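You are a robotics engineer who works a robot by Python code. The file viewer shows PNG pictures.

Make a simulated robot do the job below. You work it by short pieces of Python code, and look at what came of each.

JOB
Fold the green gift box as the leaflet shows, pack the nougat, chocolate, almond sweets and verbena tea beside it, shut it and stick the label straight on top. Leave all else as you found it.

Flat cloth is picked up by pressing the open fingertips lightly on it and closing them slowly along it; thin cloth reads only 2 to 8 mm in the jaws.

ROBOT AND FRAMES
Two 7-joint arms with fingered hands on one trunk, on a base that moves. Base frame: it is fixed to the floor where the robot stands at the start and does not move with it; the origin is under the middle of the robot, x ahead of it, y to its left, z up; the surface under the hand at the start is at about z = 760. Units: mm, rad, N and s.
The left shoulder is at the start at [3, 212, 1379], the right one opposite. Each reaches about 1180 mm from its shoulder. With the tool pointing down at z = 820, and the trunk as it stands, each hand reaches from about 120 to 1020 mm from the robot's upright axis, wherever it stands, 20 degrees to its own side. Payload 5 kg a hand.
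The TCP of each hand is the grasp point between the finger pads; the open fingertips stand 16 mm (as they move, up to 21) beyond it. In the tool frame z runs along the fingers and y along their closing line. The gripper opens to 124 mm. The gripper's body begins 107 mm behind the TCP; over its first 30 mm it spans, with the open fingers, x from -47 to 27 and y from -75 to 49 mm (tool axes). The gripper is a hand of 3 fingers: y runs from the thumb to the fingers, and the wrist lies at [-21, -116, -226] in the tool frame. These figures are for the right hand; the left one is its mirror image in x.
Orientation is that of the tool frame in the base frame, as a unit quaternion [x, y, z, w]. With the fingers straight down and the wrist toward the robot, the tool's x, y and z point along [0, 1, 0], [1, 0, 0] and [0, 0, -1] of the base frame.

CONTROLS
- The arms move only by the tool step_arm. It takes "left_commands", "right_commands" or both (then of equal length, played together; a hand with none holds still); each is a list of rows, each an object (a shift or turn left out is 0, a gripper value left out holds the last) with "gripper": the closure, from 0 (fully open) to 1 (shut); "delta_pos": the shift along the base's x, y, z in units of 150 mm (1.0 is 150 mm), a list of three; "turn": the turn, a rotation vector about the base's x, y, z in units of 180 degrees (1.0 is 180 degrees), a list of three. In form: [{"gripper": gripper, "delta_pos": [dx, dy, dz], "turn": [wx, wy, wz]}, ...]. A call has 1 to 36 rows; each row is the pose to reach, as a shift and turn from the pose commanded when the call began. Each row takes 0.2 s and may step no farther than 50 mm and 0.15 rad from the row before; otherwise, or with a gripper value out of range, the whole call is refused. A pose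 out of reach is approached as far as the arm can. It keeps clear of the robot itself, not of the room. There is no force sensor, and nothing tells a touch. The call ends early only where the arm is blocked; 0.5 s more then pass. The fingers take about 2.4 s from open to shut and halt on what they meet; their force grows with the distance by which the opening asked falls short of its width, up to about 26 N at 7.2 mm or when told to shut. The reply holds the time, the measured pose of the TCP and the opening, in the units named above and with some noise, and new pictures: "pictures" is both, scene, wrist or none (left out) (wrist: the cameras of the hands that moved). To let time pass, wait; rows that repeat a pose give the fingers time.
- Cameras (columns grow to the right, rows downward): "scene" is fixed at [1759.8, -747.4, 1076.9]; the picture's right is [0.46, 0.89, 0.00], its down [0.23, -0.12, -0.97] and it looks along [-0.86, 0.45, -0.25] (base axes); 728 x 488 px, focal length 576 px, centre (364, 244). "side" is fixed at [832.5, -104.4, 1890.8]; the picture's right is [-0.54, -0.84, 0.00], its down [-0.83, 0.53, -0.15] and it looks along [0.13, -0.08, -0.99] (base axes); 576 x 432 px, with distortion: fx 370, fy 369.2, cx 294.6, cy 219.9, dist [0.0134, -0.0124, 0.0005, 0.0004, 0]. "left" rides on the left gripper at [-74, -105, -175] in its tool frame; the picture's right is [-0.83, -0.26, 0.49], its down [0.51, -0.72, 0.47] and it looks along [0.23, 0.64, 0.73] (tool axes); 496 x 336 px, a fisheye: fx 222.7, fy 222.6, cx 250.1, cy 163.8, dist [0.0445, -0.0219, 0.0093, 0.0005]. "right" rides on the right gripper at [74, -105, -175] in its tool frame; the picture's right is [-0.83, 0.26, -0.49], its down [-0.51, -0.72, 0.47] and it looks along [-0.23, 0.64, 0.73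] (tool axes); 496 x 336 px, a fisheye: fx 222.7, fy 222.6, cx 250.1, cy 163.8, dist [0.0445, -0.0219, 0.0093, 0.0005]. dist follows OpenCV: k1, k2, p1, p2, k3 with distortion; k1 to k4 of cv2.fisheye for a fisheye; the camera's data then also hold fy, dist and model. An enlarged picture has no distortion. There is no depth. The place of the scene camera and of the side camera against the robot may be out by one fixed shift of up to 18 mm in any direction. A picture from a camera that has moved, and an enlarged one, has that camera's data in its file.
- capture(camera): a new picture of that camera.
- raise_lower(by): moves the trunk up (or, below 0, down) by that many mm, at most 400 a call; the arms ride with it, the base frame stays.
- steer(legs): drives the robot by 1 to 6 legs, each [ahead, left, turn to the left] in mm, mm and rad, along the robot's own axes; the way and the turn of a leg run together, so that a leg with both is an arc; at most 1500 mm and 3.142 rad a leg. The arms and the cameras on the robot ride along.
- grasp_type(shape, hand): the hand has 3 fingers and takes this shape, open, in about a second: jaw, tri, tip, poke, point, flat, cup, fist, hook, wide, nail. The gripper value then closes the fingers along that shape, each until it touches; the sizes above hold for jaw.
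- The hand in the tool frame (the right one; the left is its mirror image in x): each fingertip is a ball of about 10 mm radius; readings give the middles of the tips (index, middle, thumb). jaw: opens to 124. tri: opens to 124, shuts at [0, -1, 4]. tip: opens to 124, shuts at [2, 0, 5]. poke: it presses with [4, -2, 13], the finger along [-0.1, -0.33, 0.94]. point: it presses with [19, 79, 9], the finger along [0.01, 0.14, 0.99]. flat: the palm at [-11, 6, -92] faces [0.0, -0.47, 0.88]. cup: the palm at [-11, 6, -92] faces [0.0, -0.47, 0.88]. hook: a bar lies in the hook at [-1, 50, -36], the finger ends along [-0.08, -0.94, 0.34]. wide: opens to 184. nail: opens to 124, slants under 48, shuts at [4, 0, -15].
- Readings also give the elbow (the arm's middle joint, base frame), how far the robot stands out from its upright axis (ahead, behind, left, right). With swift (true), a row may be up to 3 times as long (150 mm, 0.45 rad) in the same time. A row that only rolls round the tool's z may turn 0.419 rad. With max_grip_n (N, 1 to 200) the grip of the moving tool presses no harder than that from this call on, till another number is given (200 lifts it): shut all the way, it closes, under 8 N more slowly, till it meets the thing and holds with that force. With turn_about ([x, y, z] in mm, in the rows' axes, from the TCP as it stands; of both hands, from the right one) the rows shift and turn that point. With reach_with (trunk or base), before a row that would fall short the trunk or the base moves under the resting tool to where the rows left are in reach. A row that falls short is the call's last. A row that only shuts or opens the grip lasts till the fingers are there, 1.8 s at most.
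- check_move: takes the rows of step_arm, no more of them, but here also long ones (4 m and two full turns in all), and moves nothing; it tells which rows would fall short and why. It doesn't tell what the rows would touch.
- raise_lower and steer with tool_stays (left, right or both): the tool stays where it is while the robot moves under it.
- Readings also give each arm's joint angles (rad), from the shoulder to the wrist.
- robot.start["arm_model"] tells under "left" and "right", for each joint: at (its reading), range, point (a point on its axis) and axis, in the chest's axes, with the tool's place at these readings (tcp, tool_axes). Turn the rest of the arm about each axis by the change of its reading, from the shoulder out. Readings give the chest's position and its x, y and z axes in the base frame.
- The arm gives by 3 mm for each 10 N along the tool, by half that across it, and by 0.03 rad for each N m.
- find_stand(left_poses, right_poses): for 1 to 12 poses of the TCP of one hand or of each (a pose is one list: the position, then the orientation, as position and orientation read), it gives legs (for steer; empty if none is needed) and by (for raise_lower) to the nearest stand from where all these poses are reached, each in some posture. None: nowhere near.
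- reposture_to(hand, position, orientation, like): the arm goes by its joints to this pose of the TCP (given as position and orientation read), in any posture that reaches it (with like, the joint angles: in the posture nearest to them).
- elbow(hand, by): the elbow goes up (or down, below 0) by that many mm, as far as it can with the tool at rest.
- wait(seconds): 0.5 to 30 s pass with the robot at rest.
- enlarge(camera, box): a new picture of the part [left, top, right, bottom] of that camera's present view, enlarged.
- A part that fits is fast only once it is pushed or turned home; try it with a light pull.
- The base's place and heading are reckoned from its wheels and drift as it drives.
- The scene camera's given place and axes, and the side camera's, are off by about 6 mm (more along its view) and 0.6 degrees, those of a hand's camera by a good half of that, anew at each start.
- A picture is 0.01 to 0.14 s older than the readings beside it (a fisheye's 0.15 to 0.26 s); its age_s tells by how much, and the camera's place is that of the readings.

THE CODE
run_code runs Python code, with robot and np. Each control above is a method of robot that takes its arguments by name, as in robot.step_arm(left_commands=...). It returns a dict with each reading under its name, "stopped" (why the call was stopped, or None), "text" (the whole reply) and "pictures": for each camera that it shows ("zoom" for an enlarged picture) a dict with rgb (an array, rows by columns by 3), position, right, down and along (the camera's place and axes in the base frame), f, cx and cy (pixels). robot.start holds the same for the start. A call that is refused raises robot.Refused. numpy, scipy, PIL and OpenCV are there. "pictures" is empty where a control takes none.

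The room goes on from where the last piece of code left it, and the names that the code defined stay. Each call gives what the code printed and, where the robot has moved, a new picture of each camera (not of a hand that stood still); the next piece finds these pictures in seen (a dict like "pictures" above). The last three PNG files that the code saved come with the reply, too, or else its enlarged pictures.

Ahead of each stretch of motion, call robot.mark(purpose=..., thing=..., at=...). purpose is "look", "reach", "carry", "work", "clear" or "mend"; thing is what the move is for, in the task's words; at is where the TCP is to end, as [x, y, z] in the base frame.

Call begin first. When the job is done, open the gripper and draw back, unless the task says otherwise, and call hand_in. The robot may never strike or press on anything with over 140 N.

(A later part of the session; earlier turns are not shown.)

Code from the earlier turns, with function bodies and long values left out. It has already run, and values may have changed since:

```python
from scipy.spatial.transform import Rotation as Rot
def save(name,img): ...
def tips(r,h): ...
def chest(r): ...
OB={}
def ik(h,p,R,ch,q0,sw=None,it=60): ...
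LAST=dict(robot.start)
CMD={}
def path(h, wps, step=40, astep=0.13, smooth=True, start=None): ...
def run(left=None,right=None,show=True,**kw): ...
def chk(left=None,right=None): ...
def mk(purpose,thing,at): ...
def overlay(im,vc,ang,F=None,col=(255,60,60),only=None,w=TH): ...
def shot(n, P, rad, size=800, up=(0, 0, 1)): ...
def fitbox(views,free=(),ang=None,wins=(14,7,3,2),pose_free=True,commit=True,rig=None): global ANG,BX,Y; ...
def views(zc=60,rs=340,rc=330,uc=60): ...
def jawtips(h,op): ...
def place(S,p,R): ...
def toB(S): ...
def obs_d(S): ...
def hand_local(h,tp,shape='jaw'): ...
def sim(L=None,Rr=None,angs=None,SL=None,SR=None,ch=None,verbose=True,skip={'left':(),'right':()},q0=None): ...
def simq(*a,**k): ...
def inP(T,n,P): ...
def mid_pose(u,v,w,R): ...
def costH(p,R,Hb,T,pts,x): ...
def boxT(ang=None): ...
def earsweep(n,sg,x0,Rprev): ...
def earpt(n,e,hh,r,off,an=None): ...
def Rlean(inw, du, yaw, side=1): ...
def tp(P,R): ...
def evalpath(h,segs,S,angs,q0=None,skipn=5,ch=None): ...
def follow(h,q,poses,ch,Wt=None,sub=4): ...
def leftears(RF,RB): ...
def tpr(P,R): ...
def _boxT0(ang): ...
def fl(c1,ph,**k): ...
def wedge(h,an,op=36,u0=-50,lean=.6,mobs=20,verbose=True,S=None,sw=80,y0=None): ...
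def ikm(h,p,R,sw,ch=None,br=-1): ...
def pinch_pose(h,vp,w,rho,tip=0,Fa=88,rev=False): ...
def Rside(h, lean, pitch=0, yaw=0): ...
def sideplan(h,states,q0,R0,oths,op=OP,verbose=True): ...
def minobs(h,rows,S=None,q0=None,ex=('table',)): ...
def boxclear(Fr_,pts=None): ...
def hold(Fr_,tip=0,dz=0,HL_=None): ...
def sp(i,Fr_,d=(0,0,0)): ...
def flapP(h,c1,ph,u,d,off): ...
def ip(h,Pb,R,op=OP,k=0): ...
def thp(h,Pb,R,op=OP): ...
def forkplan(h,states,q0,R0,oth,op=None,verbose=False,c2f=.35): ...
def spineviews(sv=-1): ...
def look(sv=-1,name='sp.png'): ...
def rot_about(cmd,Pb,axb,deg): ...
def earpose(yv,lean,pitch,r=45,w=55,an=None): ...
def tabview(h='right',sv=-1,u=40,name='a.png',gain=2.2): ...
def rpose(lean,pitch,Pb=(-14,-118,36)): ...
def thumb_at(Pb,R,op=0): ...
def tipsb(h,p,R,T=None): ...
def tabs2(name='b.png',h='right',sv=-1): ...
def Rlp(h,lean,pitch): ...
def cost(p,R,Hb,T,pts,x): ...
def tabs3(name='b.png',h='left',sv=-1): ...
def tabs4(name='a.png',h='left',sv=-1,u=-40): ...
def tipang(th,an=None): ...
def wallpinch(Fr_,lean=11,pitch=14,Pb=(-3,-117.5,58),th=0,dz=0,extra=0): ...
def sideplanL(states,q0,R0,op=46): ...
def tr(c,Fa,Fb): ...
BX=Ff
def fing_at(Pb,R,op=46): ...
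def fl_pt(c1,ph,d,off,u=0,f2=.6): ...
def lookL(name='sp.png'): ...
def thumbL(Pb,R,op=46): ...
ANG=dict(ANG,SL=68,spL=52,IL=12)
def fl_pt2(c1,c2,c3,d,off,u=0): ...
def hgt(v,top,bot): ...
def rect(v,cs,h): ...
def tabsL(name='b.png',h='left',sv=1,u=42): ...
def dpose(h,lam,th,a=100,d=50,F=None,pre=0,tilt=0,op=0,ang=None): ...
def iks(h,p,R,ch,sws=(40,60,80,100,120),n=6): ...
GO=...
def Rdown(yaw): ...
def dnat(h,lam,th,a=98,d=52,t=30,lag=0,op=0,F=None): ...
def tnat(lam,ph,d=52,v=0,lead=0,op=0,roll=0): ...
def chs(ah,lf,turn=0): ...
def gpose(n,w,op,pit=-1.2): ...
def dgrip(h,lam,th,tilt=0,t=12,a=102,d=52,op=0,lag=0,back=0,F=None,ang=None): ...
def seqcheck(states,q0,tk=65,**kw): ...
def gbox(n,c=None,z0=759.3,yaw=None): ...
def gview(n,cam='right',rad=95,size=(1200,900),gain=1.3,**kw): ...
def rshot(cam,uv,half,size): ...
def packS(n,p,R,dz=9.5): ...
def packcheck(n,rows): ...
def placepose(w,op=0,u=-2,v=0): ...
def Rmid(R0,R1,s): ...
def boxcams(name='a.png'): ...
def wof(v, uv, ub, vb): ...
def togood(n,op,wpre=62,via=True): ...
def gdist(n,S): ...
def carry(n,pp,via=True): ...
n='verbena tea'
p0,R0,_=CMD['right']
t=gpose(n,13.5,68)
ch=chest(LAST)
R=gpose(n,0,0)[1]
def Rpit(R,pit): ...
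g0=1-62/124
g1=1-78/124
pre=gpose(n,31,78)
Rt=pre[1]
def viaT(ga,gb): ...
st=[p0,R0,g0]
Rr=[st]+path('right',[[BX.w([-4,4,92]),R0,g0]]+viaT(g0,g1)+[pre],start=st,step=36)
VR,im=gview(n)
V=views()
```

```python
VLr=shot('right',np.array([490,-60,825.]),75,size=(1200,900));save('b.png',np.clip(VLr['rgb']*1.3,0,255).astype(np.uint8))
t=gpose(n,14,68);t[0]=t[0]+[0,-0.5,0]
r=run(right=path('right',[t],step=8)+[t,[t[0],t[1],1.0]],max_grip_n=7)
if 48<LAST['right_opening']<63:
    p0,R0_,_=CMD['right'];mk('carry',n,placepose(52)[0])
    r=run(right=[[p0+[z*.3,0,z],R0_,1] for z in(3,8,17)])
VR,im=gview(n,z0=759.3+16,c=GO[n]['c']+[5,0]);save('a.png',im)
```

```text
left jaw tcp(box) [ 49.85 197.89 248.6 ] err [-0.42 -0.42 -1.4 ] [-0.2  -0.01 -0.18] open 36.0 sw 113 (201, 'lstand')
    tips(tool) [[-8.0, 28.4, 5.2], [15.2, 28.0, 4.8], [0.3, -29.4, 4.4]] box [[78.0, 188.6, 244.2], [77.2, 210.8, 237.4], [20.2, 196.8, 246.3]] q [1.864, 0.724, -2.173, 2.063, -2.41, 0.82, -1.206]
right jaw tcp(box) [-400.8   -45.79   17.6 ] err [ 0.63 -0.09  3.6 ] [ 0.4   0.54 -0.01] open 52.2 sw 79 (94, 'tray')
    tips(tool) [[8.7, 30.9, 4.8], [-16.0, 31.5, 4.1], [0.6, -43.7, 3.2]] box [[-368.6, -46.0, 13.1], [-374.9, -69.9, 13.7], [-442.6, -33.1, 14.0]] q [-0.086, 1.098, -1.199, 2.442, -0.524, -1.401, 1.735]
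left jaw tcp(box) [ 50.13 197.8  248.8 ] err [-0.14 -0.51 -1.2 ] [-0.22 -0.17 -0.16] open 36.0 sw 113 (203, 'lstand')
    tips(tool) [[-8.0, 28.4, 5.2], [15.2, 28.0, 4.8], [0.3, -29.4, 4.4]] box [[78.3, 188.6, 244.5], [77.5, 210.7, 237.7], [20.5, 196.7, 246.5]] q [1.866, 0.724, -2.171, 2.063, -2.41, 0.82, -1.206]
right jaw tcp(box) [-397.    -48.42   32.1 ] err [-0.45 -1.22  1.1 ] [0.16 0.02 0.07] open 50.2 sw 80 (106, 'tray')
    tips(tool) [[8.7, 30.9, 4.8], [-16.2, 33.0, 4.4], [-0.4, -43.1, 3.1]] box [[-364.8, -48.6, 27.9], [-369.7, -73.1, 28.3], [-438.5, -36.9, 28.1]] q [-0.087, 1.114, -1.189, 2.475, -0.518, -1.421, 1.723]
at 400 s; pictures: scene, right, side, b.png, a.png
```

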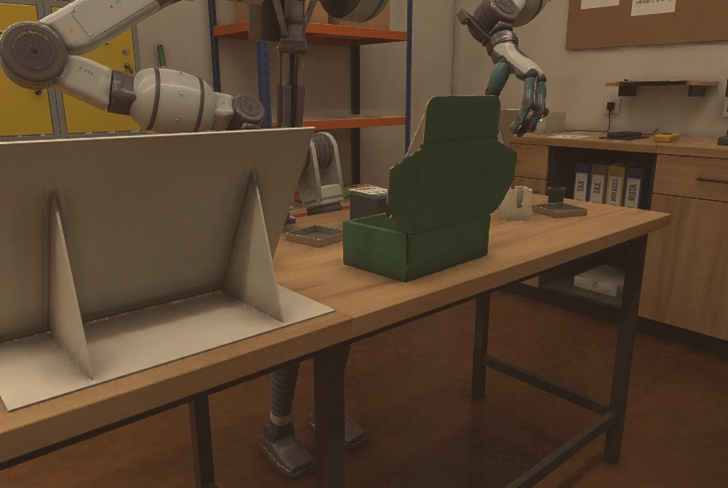

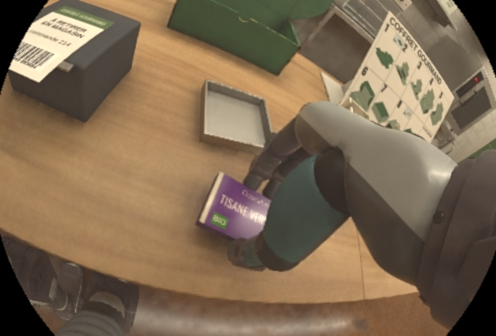

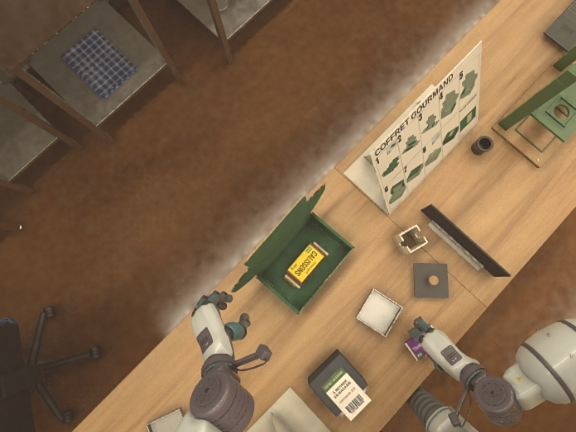

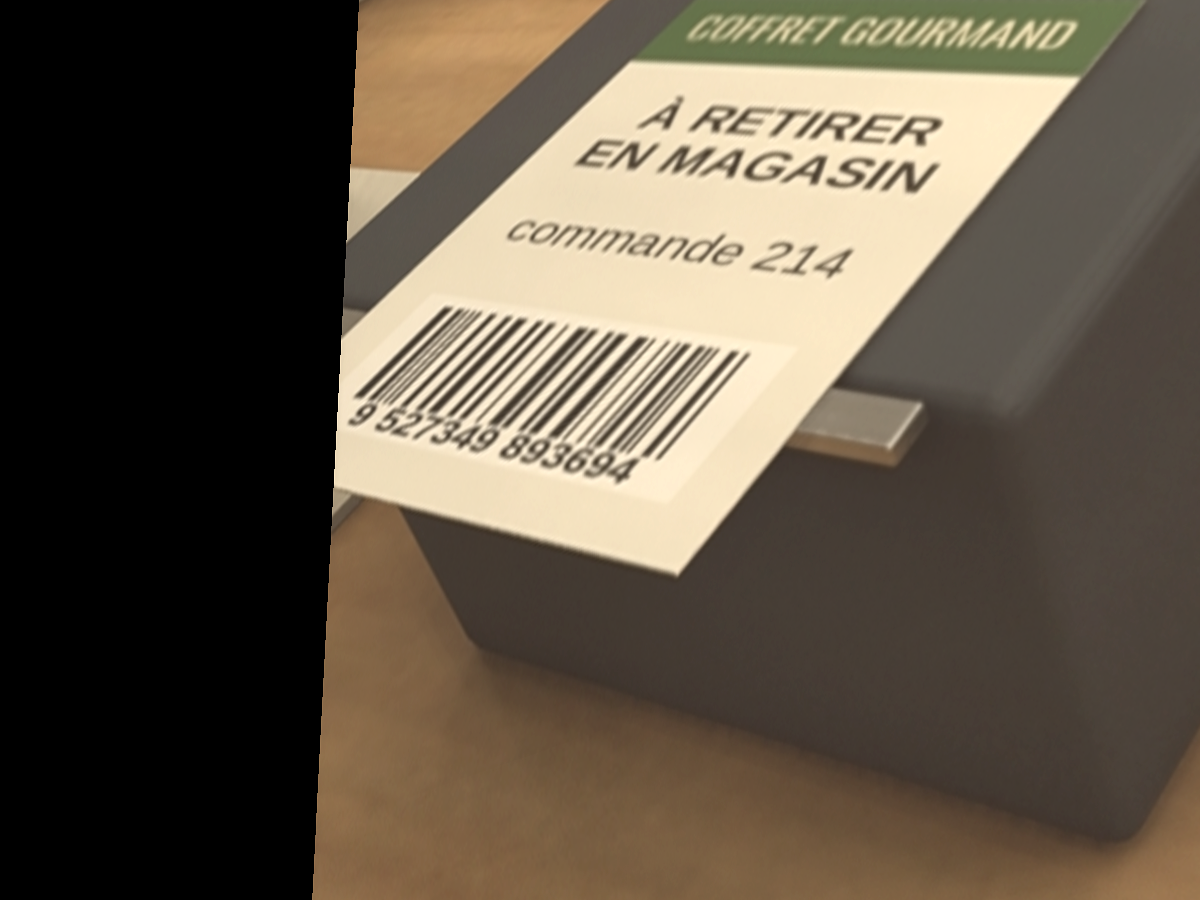

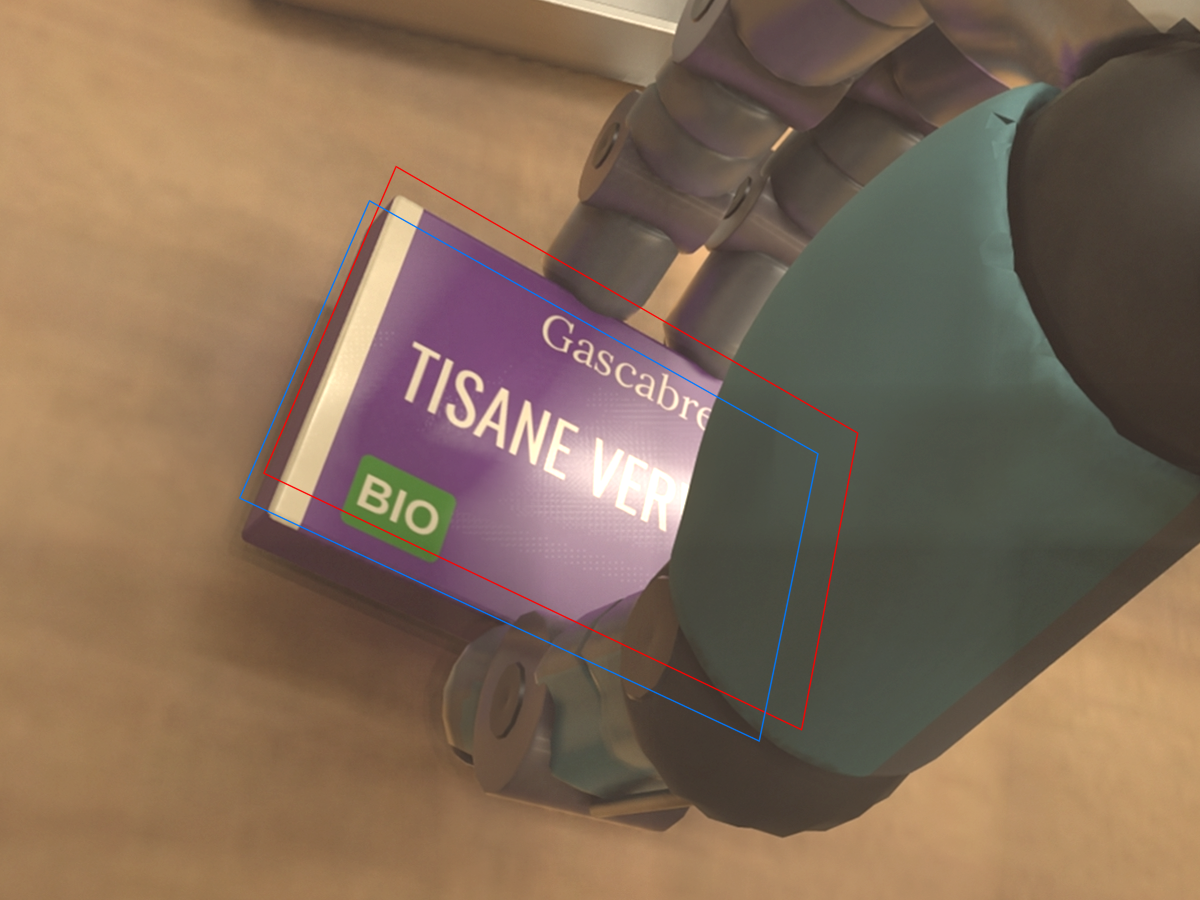

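```python
pl=placepose(52.5,u=0.5,v=1);pl=[pl[0],pl[1],1]
W=viaT(1,1)[::-1];W[-1]=[BX.w([-32,-5,126]),Rpit(pl[1],2),1];W[-2][0]=W[-2][0]+[0,0,2]
Rr=path('right',W+[[pl[0]+[0,0,48],pl[1],1],[pl[0]+[0,0,12],pl[1],1]],step=32)+[[pl[0]+[0,0,4],pl[1],1],pl,pl]
print(len(Rr));sim(None,Rr,SR=hand_local('right',LAST['right_fingertips']));packcheck(n,Rr)
r=run(right=Rr)
boxcams()
```

```text
18
left obs (205, 0, 51, 'lstand') box (37, 0, 0, 'dL') ikerr 0.0 lim 0.39 |q6|min 0.82 sw end 113 q [ 1.87  0.72 -2.17  2.06 -2.4   0.82 -1.21]
right obs (22, 1, 0, 'tray') box (7, 15, 12, 'lid') ikerr 0.0 lim 0.05 |q6|min 1.18 sw end 65 q [ 0.59  0.77 -1.01  1.96  0.24 -1.18  1.04]
between 148 at 13 of 18
pack (16, 1, 'tray') (24, 10, 'F')
left jaw tcp(box) [ 49.6  197.76 248.6 ] err [-0.67 -0.55 -1.4 ] [-0.2  -0.01 -0.18] open 36.0 sw 113 (202, 'lstand')
    tips(tool) [[-8.0, 28.4, 5.2], [15.2, 28.0, 4.8], [0.3, -29.4, 4.4]] box [[77.8, 188.5, 244.2], [76.9, 210.7, 237.4], [20.0, 196.7, 246.3]] q [1.869, 0.726, -2.171, 2.066, -2.41, 0.822, -1.208]
right jaw tcp(box) [ 0.35  2.   56.3 ] err [-0.15 -1.    3.8 ] [ 0.15  0.03 -0.02] open 50.5 sw 64 (133, 'rcup')
    tips(tool) [[8.7, 30.9, 4.8], [-16.2, 33.0, 4.4], [-0.6, -42.4, 3.3]] box [[31.3, 10.7, 52.2], [33.4, -14.2, 52.5], [-42.0, 1.4, 52.1]] q [0.592, 0.771, -1.004, 1.967, 0.248, -1.182, 1.035]
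at 403 s; pictures: scene, right, side, a.png
```

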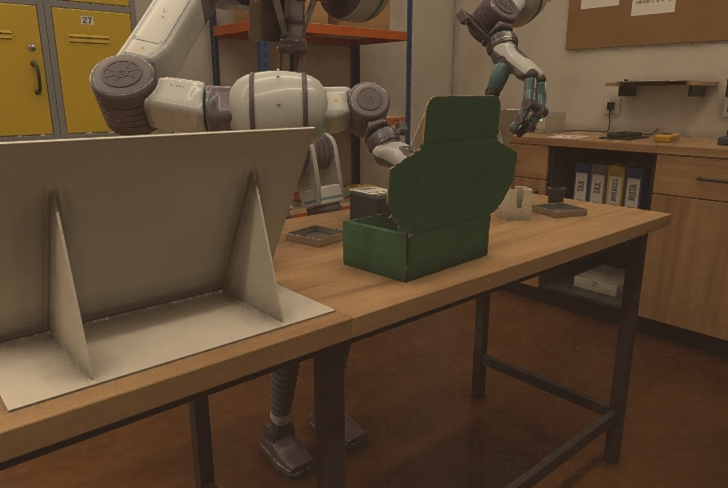

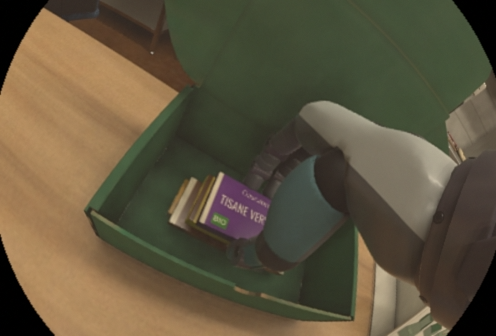

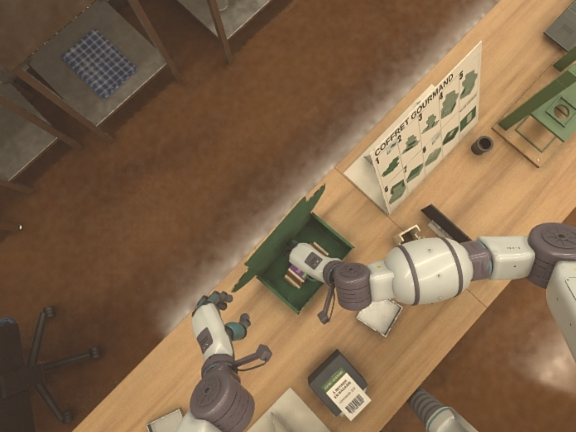

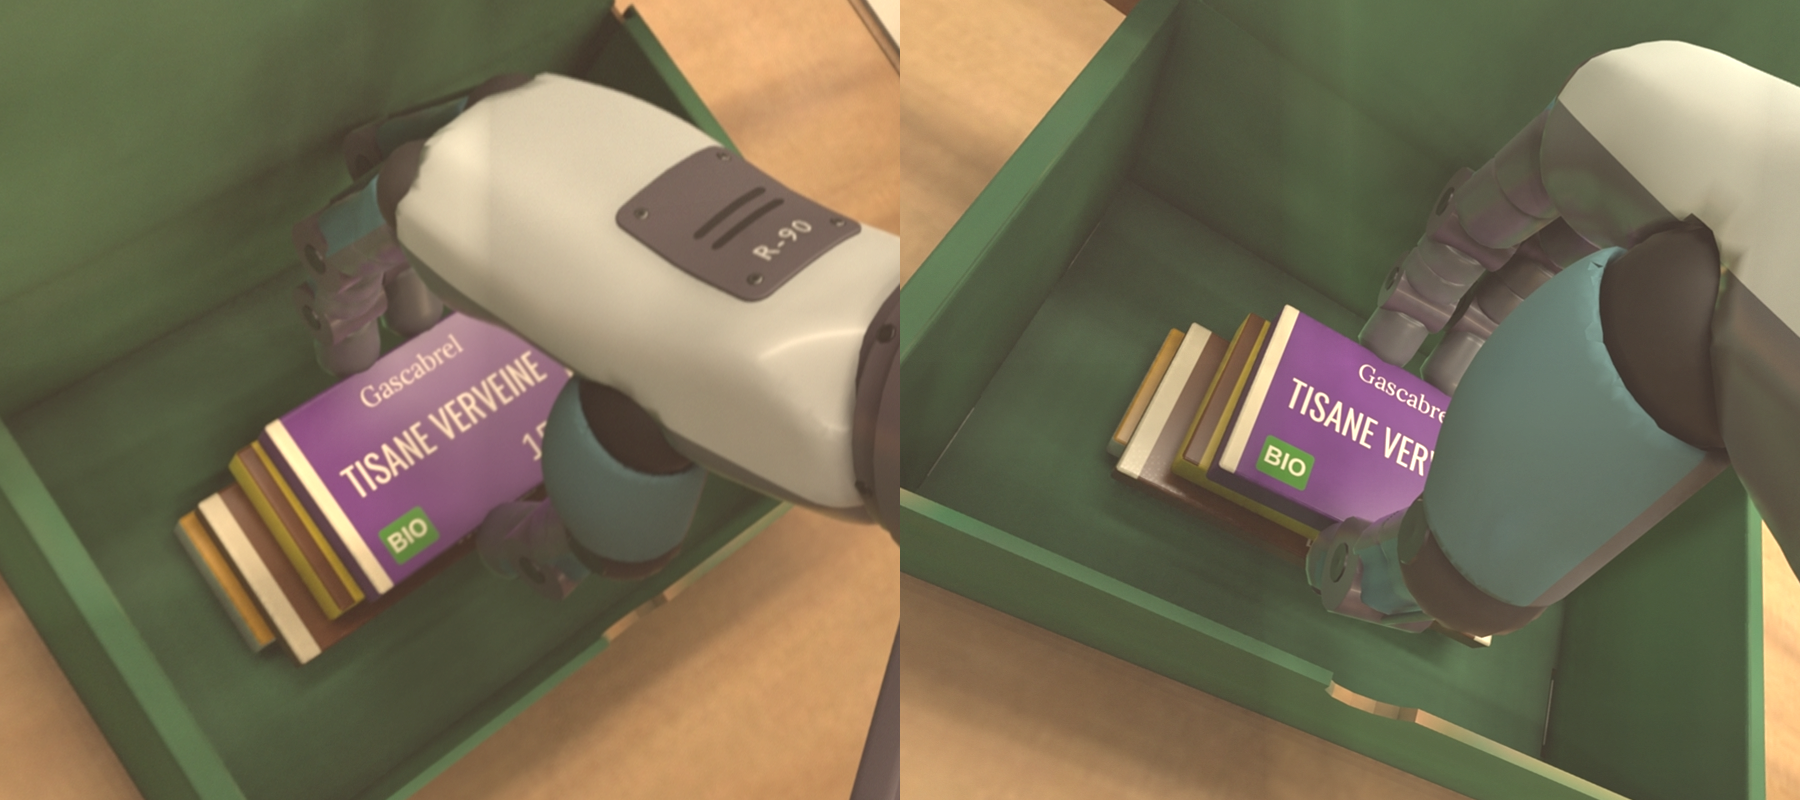

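```python
p0,R0,_=CMD['right'];g0=1-65/124
VT0=-10
def tp(ph,lead=0,d=50,op=0,back=0,lam=None,dw=0):
    a=tnat(ANG['lid'] if lam is None else lam,ph,d=d,v=VT0,lead=lead,op=op);a[0]=a[0]-a[1][:,2]*back+[0,0,dw];return a
st=[p0+BX.R@[-3,0,0.5],R0,g0]
pre=tp(0,6,op=44,back=48)
app=path('right',[[BX.w([-5,0,100]),R0,g0],[BX.w([-8,-5,220]),Rpit(R0,8),1-52/124],[BX.w([22,-10,322]),Rpit(R0,14),1-44/124],[BX.w([60,-10,342]),Rpit(R0,9),1-44/124],pre],start=st,step=42)
print(len(app),BX.b(pre[0]));q=sim(None,[st]+app+path('right',[tp(0,0,op=30)],start=pre),skip={'right':()})
TS=[(0,0),(5,10),(12,18),(22,20),(35,17),(50,10),(65,3),(80,-4),(100,-12)]
rows=[tp(a,b) for a,b in TS]
sim(None,rows,angs=[dict(ANG,tuck=a) for a,b in TS],q0=q,skip={'right':(0,1,8,9,16,17)})
for a in rows[-3:]: print(BX.b(a[0]).round(),BX.b(a[0]+a[1]@[-21,-116,-226]).round())
```

```text
9 [ 92.87 -10.   333.71]
left obs (205, 0, 51, 'lstand') box (37, 0, 0, 'dL') ikerr 0.0 lim 0.39 |q6|min 0.83 sw end 113 q [ 1.87  0.72 -2.17  2.06 -2.4   0.83 -1.21]
right obs (59, 0, 16, 'table') box (5, 0, 12, 'lid') ikerr 0.0 lim 0.21 |q6|min 1.18 sw end 60 q [ 0.96  0.72 -0.86  1.94  0.68 -1.52  0.84]
between 88 at 11 of 12
left obs (205, 0, 51, 'lstand') box (37, 0, 0, 'dL') ikerr 0.0 lim 0.39 |q6|min 0.83 sw end 113 q [ 1.87  0.72 -2.17  2.06 -2.4   0.83 -1.21]
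right obs (42, 8, 47, 'knob') box (1, 3, 2, 'tuck') ikerr 0.0 lim 0.31 |q6|min 0.88 sw end 58 q [ 0.27  0.7  -0.89  1.83 -1.81 -1.06  2.21]
between 80 at 1 of 9
[ 45. -10. 257.] [-209.  -31.  250.]
[ 40. -10. 245.] [-211.  -31.  202.]
[ 38. -10. 227.] [-198.  -31.  133.]
at 403 s; pictures: none, as the robot has not moved
```

```python
mk('clear','verbena tea',p0);r=run(right=[[p0,R0,g0],st],show=False)
t0=tp(0,0,op=24)
mk('reach','tuck flap of the lid',t0[0])
r=run(right=app+path('right',[tp(0,2,op=36,back=20),t0],start=pre,step=20),max_grip_n=200)
V=views(zc=150);F,A=fitbox(V,['B','lid','tuck']);save('a.png',np.clip(V[1]['rgb']*1.4,0,255).astype(np.uint8))
T=boxT();print(inP(T,'tuck',toB(np.c_[tips(LAST,'right'),np.zeros(3)])).round(1))
v=shot('left',BX.w([20,0,130]),190,size=(1200,1000));save('b.png',np.clip(v['rgb']*1.4,0,255).astype(np.uint8))
```

```text
left jaw tcp(box) [ 51.01 198.27 249.4 ] err [ 0.74 -0.05 -0.6 ] [-0.22 -0.17 -0.16] open 36.0 sw 113 (203, 'lstand')
    tips(tool) [[-8.0, 28.4, 5.2], [15.2, 28.0, 4.8], [0.3, -29.4, 4.4]] box [[79.2, 189.0, 245.1], [78.4, 211.2, 238.3], [21.4, 197.2, 247.1]] q [1.873, 0.728, -2.169, 2.068, -2.41, 0.826, -1.208]
right jaw tcp(box) [ 94.86 -11.76 287.4 ] err [-0.53 -1.76  1.65] [ 0.02 -0.06  0.07] open 29.2 sw 60 (200, 'leaflet')
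    tips(tool) [[7.9, 21.7, 5.4], [-15.6, 24.7, 4.3], [1.2, -23.4, 3.3]] box [[116.2, -3.8, 280.7], [119.3, -27.3, 281.6], [71.3, -10.6, 285.5]] q [0.958, 0.719, -0.857, 1.951, 0.677, -1.525, 0.836]
fit [-2.52  1.58  0.17] {'B': 85.6, 'lid': 0.0, 'tuck': 1.0} med res 0.57 {'F': 25, 'lid': 4, 'tuck': 48, 'dL': 31, 'SL': 27, 'spL': 21, 'dR': 24, 'B': 7, 'eBL': 8, 'eFR': 7, 'SR': 10, 'spR': 3, 'IR': 2}
[[358.4  -5.8 -19.9]
 [359.4 -29.3 -22.8]
 [360.5 -12.4  25.2]]
at 408 s; pictures: scene, right, side, a.png, b.png
```

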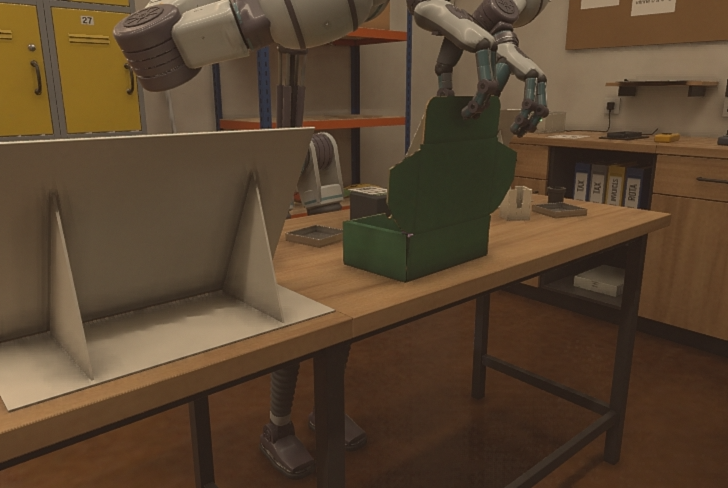

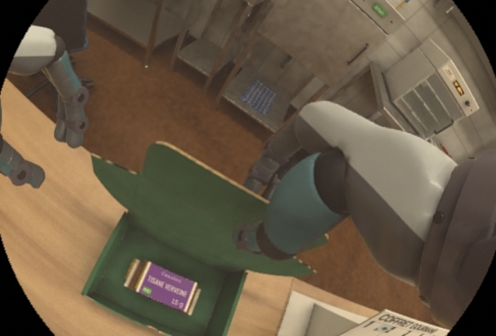

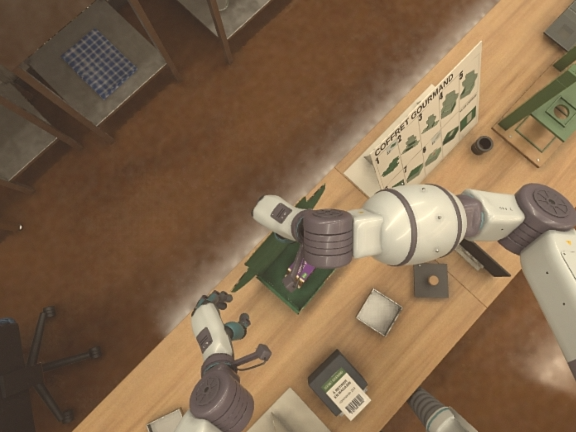

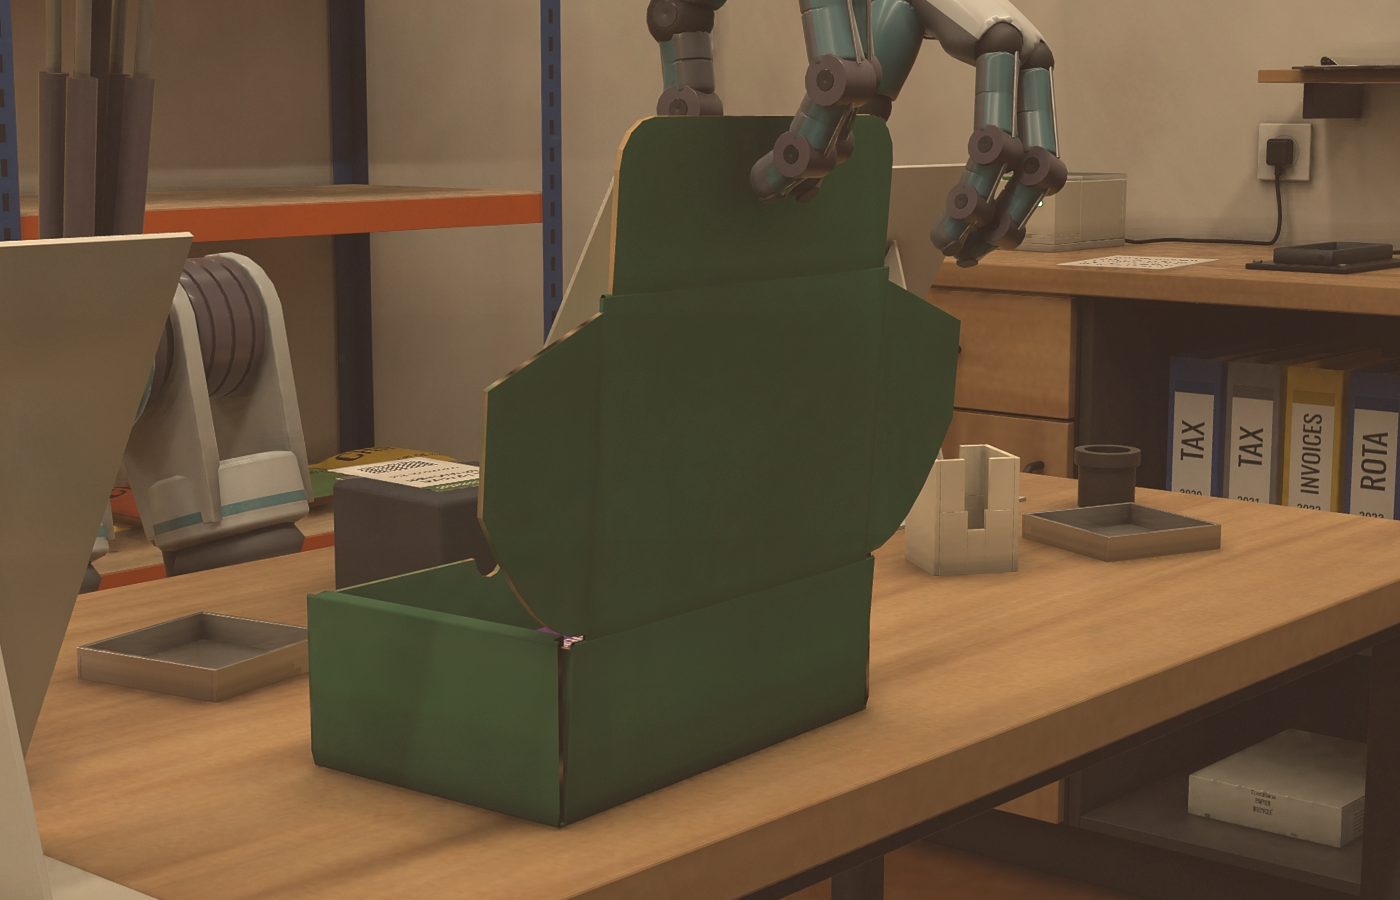

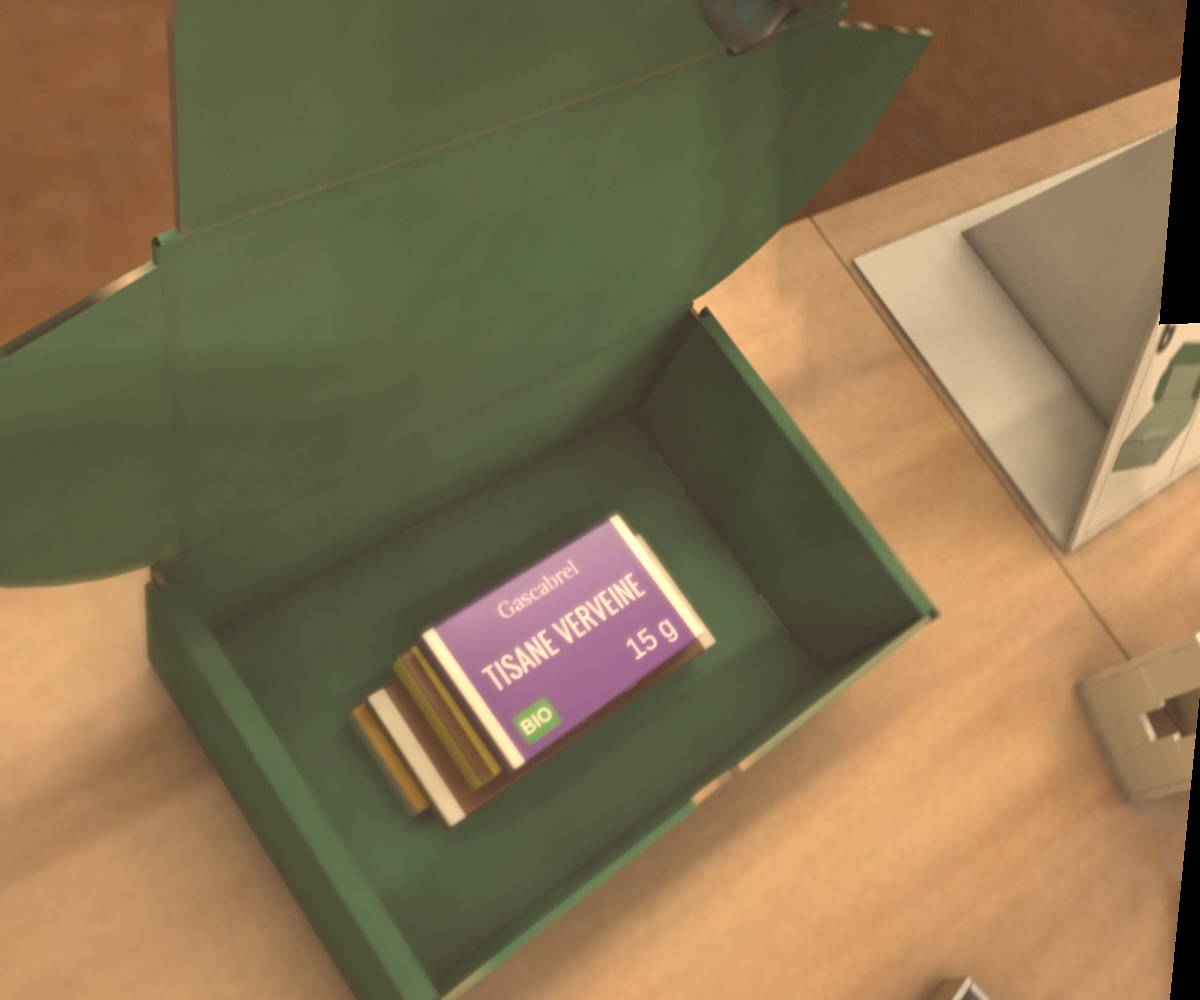

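```python
print(BX.b(tp(0,0)[0]),BX.b(CMD['right'][0]))
p0,R0,_=CMD['right']
mk('work','tuck flap of the lid',tp(100,-12)[0])
TS1=[(2,5,-1),(5,10,-2),(9,14,-2.5),(14,18,-3),(20,19,-3),(27,19,-3),(35,17,-3)]
rows=[[p0,R0,1.0],[p0,R0,1.0]]+[tp(a,b,dw=c) for a,b,c in TS1]
r=run(right=rows)
def lidviews(free=('B','lid','tuck'),ang=None,commit=False,name='a.png',left=True):
    V=views(zc=130);F,A=fitbox(V,list(free),ang=ang,commit=commit,wins=(20,10,5,2.5))
    save(name,overlay(np.clip(V[1]['rgb']*1.4,0,255).astype(np.uint8),V[1],A,F,only=['lid','tuck','dL','dR','B','SR']));return V,F,A
V,F,A=lidviews(ang=dict(ANG,tuck=30))
```

```text
[ 98.67 -10.   285.52] [ 97.88 -11.87 285.75]
Traceback (most recent call last):
  File "code245", line 6, in <module>
    r=run(right=rows)
  File "code18", line 47, in run
    r=robot.step_arm(**{h+'_commands':cmds(h,v[i:i+m]) for h,v in rows.items()},**kw)
Refused: row 6 steps farther than a row can; nothing moved
at 408 s; pictures: scene, side
```

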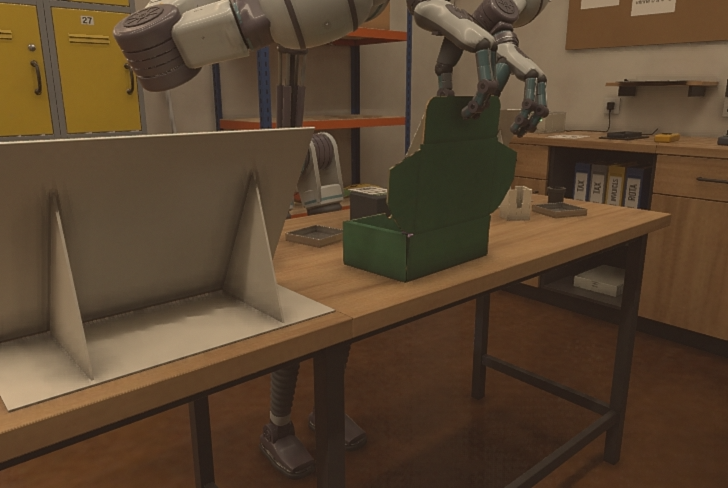

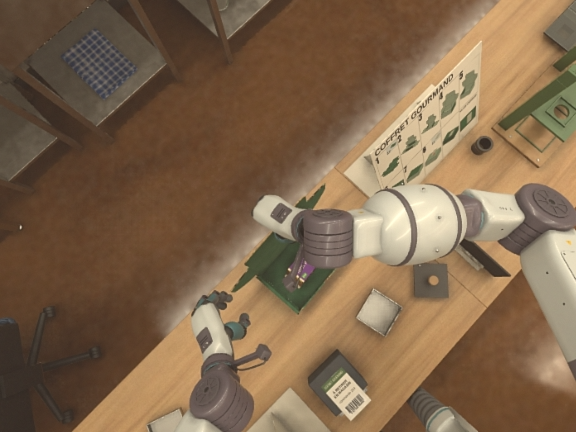

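```python
st=[p0,R0,1.0]
rows=[st,st]+path('right',[tp(a,b,dw=c) for a,b,c in TS1],start=st,astep=.1)
print(len(rows))
r=run(right=rows)
def lidviews(free=('B','lid','tuck'),ang=None,commit=False,name='a.png',left=True):
    V=views(zc=130);F,A=fitbox(V,list(free),ang=ang,commit=commit,wins=(20,10,5,2.5))
    save(name,overlay(np.clip(V[1]['rgb']*1.4,0,255).astype(np.uint8),V[1],A,F,only=['lid','tuck','dL','dR','B','SR']));return V,F,A
V,F,A=lidviews(ang=dict(ANG,tuck=30))
```

```text
11
left jaw tcp(box) [ 53.01 196.03 249.  ] err [-0.36 -0.55 -1.  ] [-0.22 -0.17 -0.16] open 36.0 sw 113 (203, 'lstand')
    tips(tool) [[-8.0, 28.4, 5.2], [15.2, 28.0, 4.8], [0.3, -29.4, 4.4]] box [[81.2, 186.7, 244.7], [80.4, 208.9, 237.9], [23.4, 195.1, 246.7]] q [1.873, 0.728, -2.169, 2.068, -2.41, 0.824, -1.208]
right jaw tcp(box) [ 60.72 -10.89 281.5 ] err [-5.41 -0.89  7.11] [0.37 0.26 0.39] open 0.0 sw 62 (165, 'div')
    tips(tool) [[8.7, 6.8, 5.7], [-16.0, 9.3, 4.9], [0.2, -9.1, 2.1]] box [[69.5, -2.1, 282.7], [70.7, -26.8, 284.9], [56.1, -10.7, 273.4]] q [0.461, 0.843, -0.841, 2.217, -0.538, -0.986, 1.339]
fit [ 7.59 -0.13  1.55] {'B': 84.2, 'lid': 8.5, 'tuck': 22.6} med res 0.76 {'F': 25, 'B': 7, 'lid': 26, 'tuck': 66, 'eBL': 3, 'eFL': 1, 'dL': 48, 'SL': 26, 'spL': 21, 'eFR': 12, 'dR': 39, 'SR': 31, 'spR': 22, 'IR': 2}
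at 412 s; pictures: scene, right, side, a.png
```

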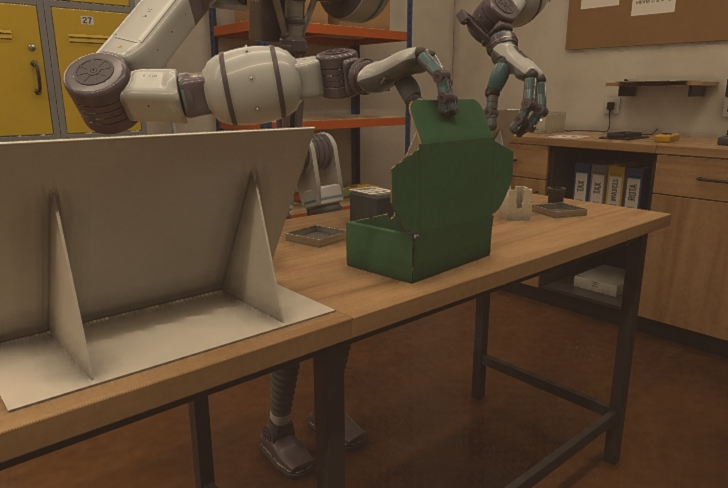

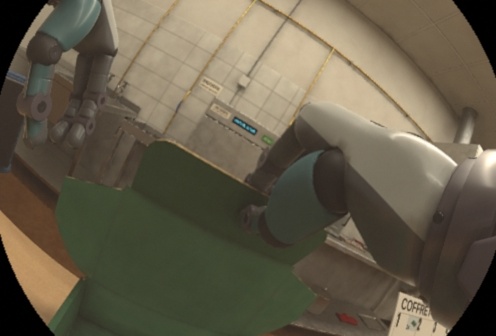

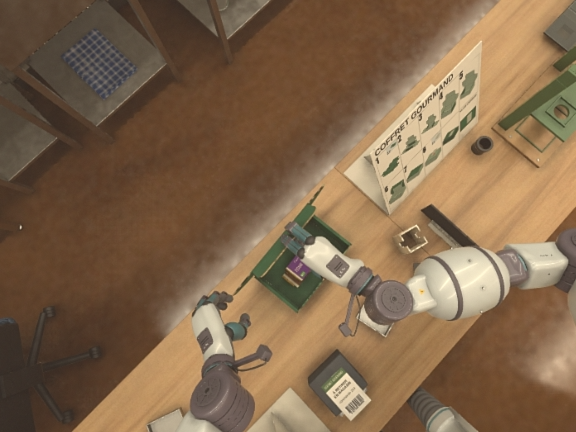

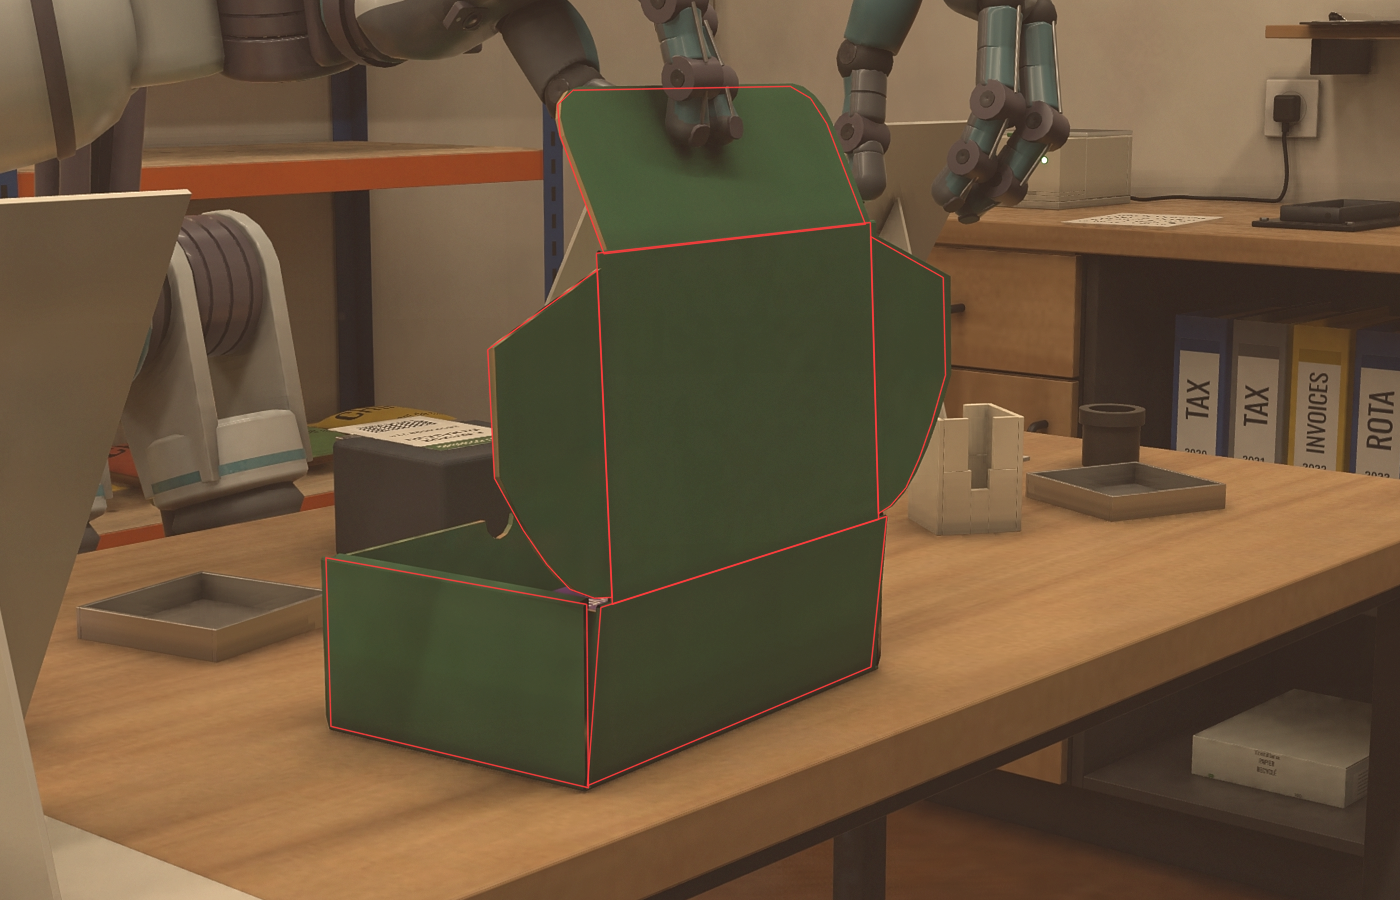

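```python
BX=F;Y=np.degrees(BX.yaw);ANG.update(B=A['B'],lid=5,tuck=0);VT0=BX.b(CMD['right'][0])[1]
print(BX.b(tp(35,17,dw=-3)[0]),BX.b(CMD['right'][0]))
TS2=[(45,13,-2,4.5),(55,9,-1.5,4),(67,4,-1,3)]
rows=path('right',[tp(a,b,dw=c,lam=l) for a,b,c,l in TS2],astep=.07)
r=run(right=rows)
V,F,A=lidviews(ang=dict(ANG,lid=4,tuck=62))
```

```text
[ 55.99 -11.45 272.78] [ 58.25 -11.45 274.39]
left jaw tcp(box) [ 50.63 194.67 249.9 ] err [-0.44 -0.73 -0.1 ] [-0.13 -0.1  -0.17] open 36.0 sw 113 (202, 'lstand')
    tips(tool) [[-8.0, 28.4, 5.2], [15.2, 28.0, 4.8], [0.3, -29.4, 4.4]] box [[78.5, 184.6, 245.6], [78.3, 206.8, 238.8], [21.0, 194.5, 247.6]] q [1.876, 0.73, -2.168, 2.07, -2.41, 0.827, -1.208]
right jaw tcp(box) [ 40.64 -12.6  260.6 ] err [-3.08 -1.15  6.6 ] [ 0.09 -0.12  0.42] open 0.0 sw 58 (111, 'div')
    tips(tool) [[8.7, 8.1, 5.2], [-16.7, 9.0, 4.1], [0.9, -9.3, 2.3]] box [[48.4, -3.9, 266.2], [47.9, -29.3, 267.4], [39.3, -11.7, 251.1]] q [0.26, 0.773, -0.789, 2.068, -1.307, -0.838, 1.827]
fit [-0.27 -0.26  0.01] {'B': 83.8, 'lid': 5.4, 'tuck': 58.9} med res 0.75 {'F': 27, 'B': 6, 'lid': 34, 'tuck': 68, 'eBL': 2, 'eFL': 1, 'dL': 45, 'SL': 25, 'spL': 21, 'eFR': 11, 'dR': 42, 'SR': 27, 'spR': 18, 'IR': 2}
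at 413 s; pictures: scene, right, side, a.png
```

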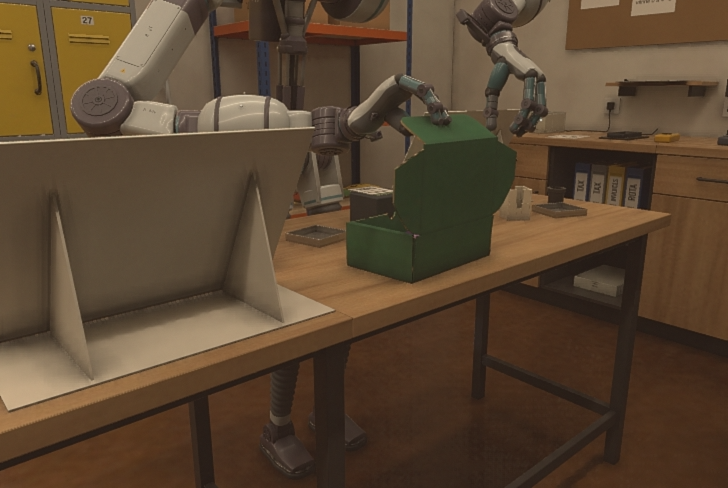

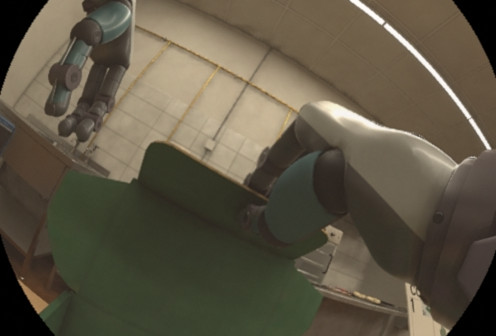

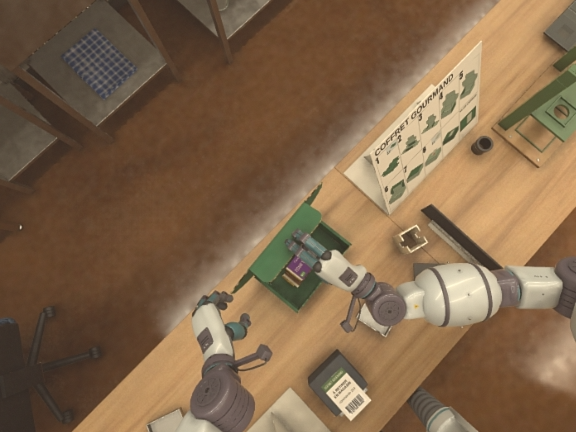

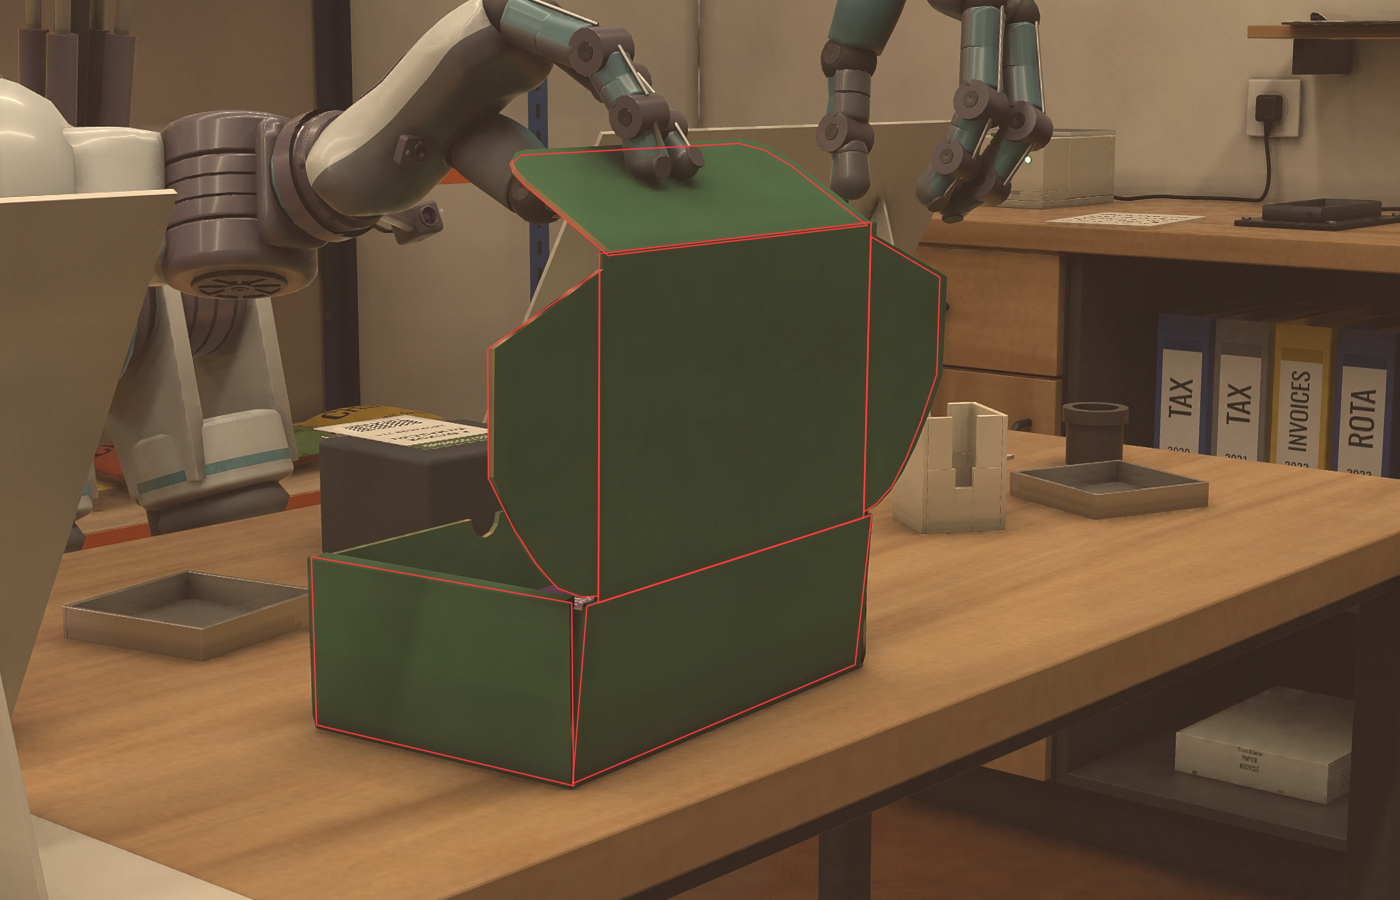

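```python
TS3=[(80,-3,-1,2.5),(92,-9,-1,2),(104,-15,-1,1.5)]
rows=path('right',[tp(a,b,dw=c,lam=l) for a,b,c,l in TS3],astep=.06)
sim(None,rows,angs=dict(ANG,lid=3,tuck=95),skip={'right':range(23)})
r=run(right=rows)
V,F,A=lidviews(ang=dict(ANG,lid=3,tuck=97))
```

```text
left obs (205, 0, 51, 'lstand') box (35, 0, 0, 'dL') ikerr 0.0 lim 0.40 |q6|min 0.83 sw end 113 q [ 1.88  0.73 -2.17  2.07 -2.4   0.83 -1.21]
right obs (39, 4, 47, 'knob') box (58, 4, 23, 'tuck') ikerr 0.0 lim 0.50 |q6|min 0.86 sw end 59 q [ 0.28  0.7  -0.88  1.81 -1.83 -1.04  2.25]
between 171 at 1 of 5
left jaw tcp(box) [ 50.73 194.95 249.7 ] err [-0.34 -0.44 -0.3 ] [-0.13 -0.1  -0.17] open 36.0 sw 113 (201, 'lstand')
    tips(tool) [[-8.0, 28.4, 5.2], [15.2, 28.0, 4.8], [0.3, -29.4, 4.4]] box [[78.6, 184.9, 245.4], [78.4, 207.0, 238.6], [21.1, 194.8, 247.4]] q [1.876, 0.728, -2.168, 2.07, -2.41, 0.827, -1.208]
right jaw tcp(box) [ 40.61 -11.43 228.7 ] err [-2.5   0.02  6.25] [-0.27 -0.3   0.23] open 0.0 sw 59 (42, 'knob')
    tips(tool) [[9.4, 6.6, 4.7], [-15.6, 7.8, 4.5], [1.0, -9.8, 2.8]] box [[45.8, -2.0, 234.8], [45.8, -27.0, 236.2], [42.5, -10.5, 218.7]] q [0.276, 0.7, -0.869, 1.82, -1.841, -1.028, 2.255]
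fit [-0.17  0.06 -0.06] {'B': 83.6, 'lid': 2.7, 'tuck': 98.7} med res 0.86 {'F': 25, 'B': 2, 'lid': 42, 'tuck': 59, 'eBL': 3, 'eFL': 1, 'dL': 33, 'SL': 25, 'spL': 21, 'eFR': 11, 'dR': 39, 'SR': 27, 'spR': 18, 'IR': 2}
at 415 s; pictures: scene, right, side, a.png
```

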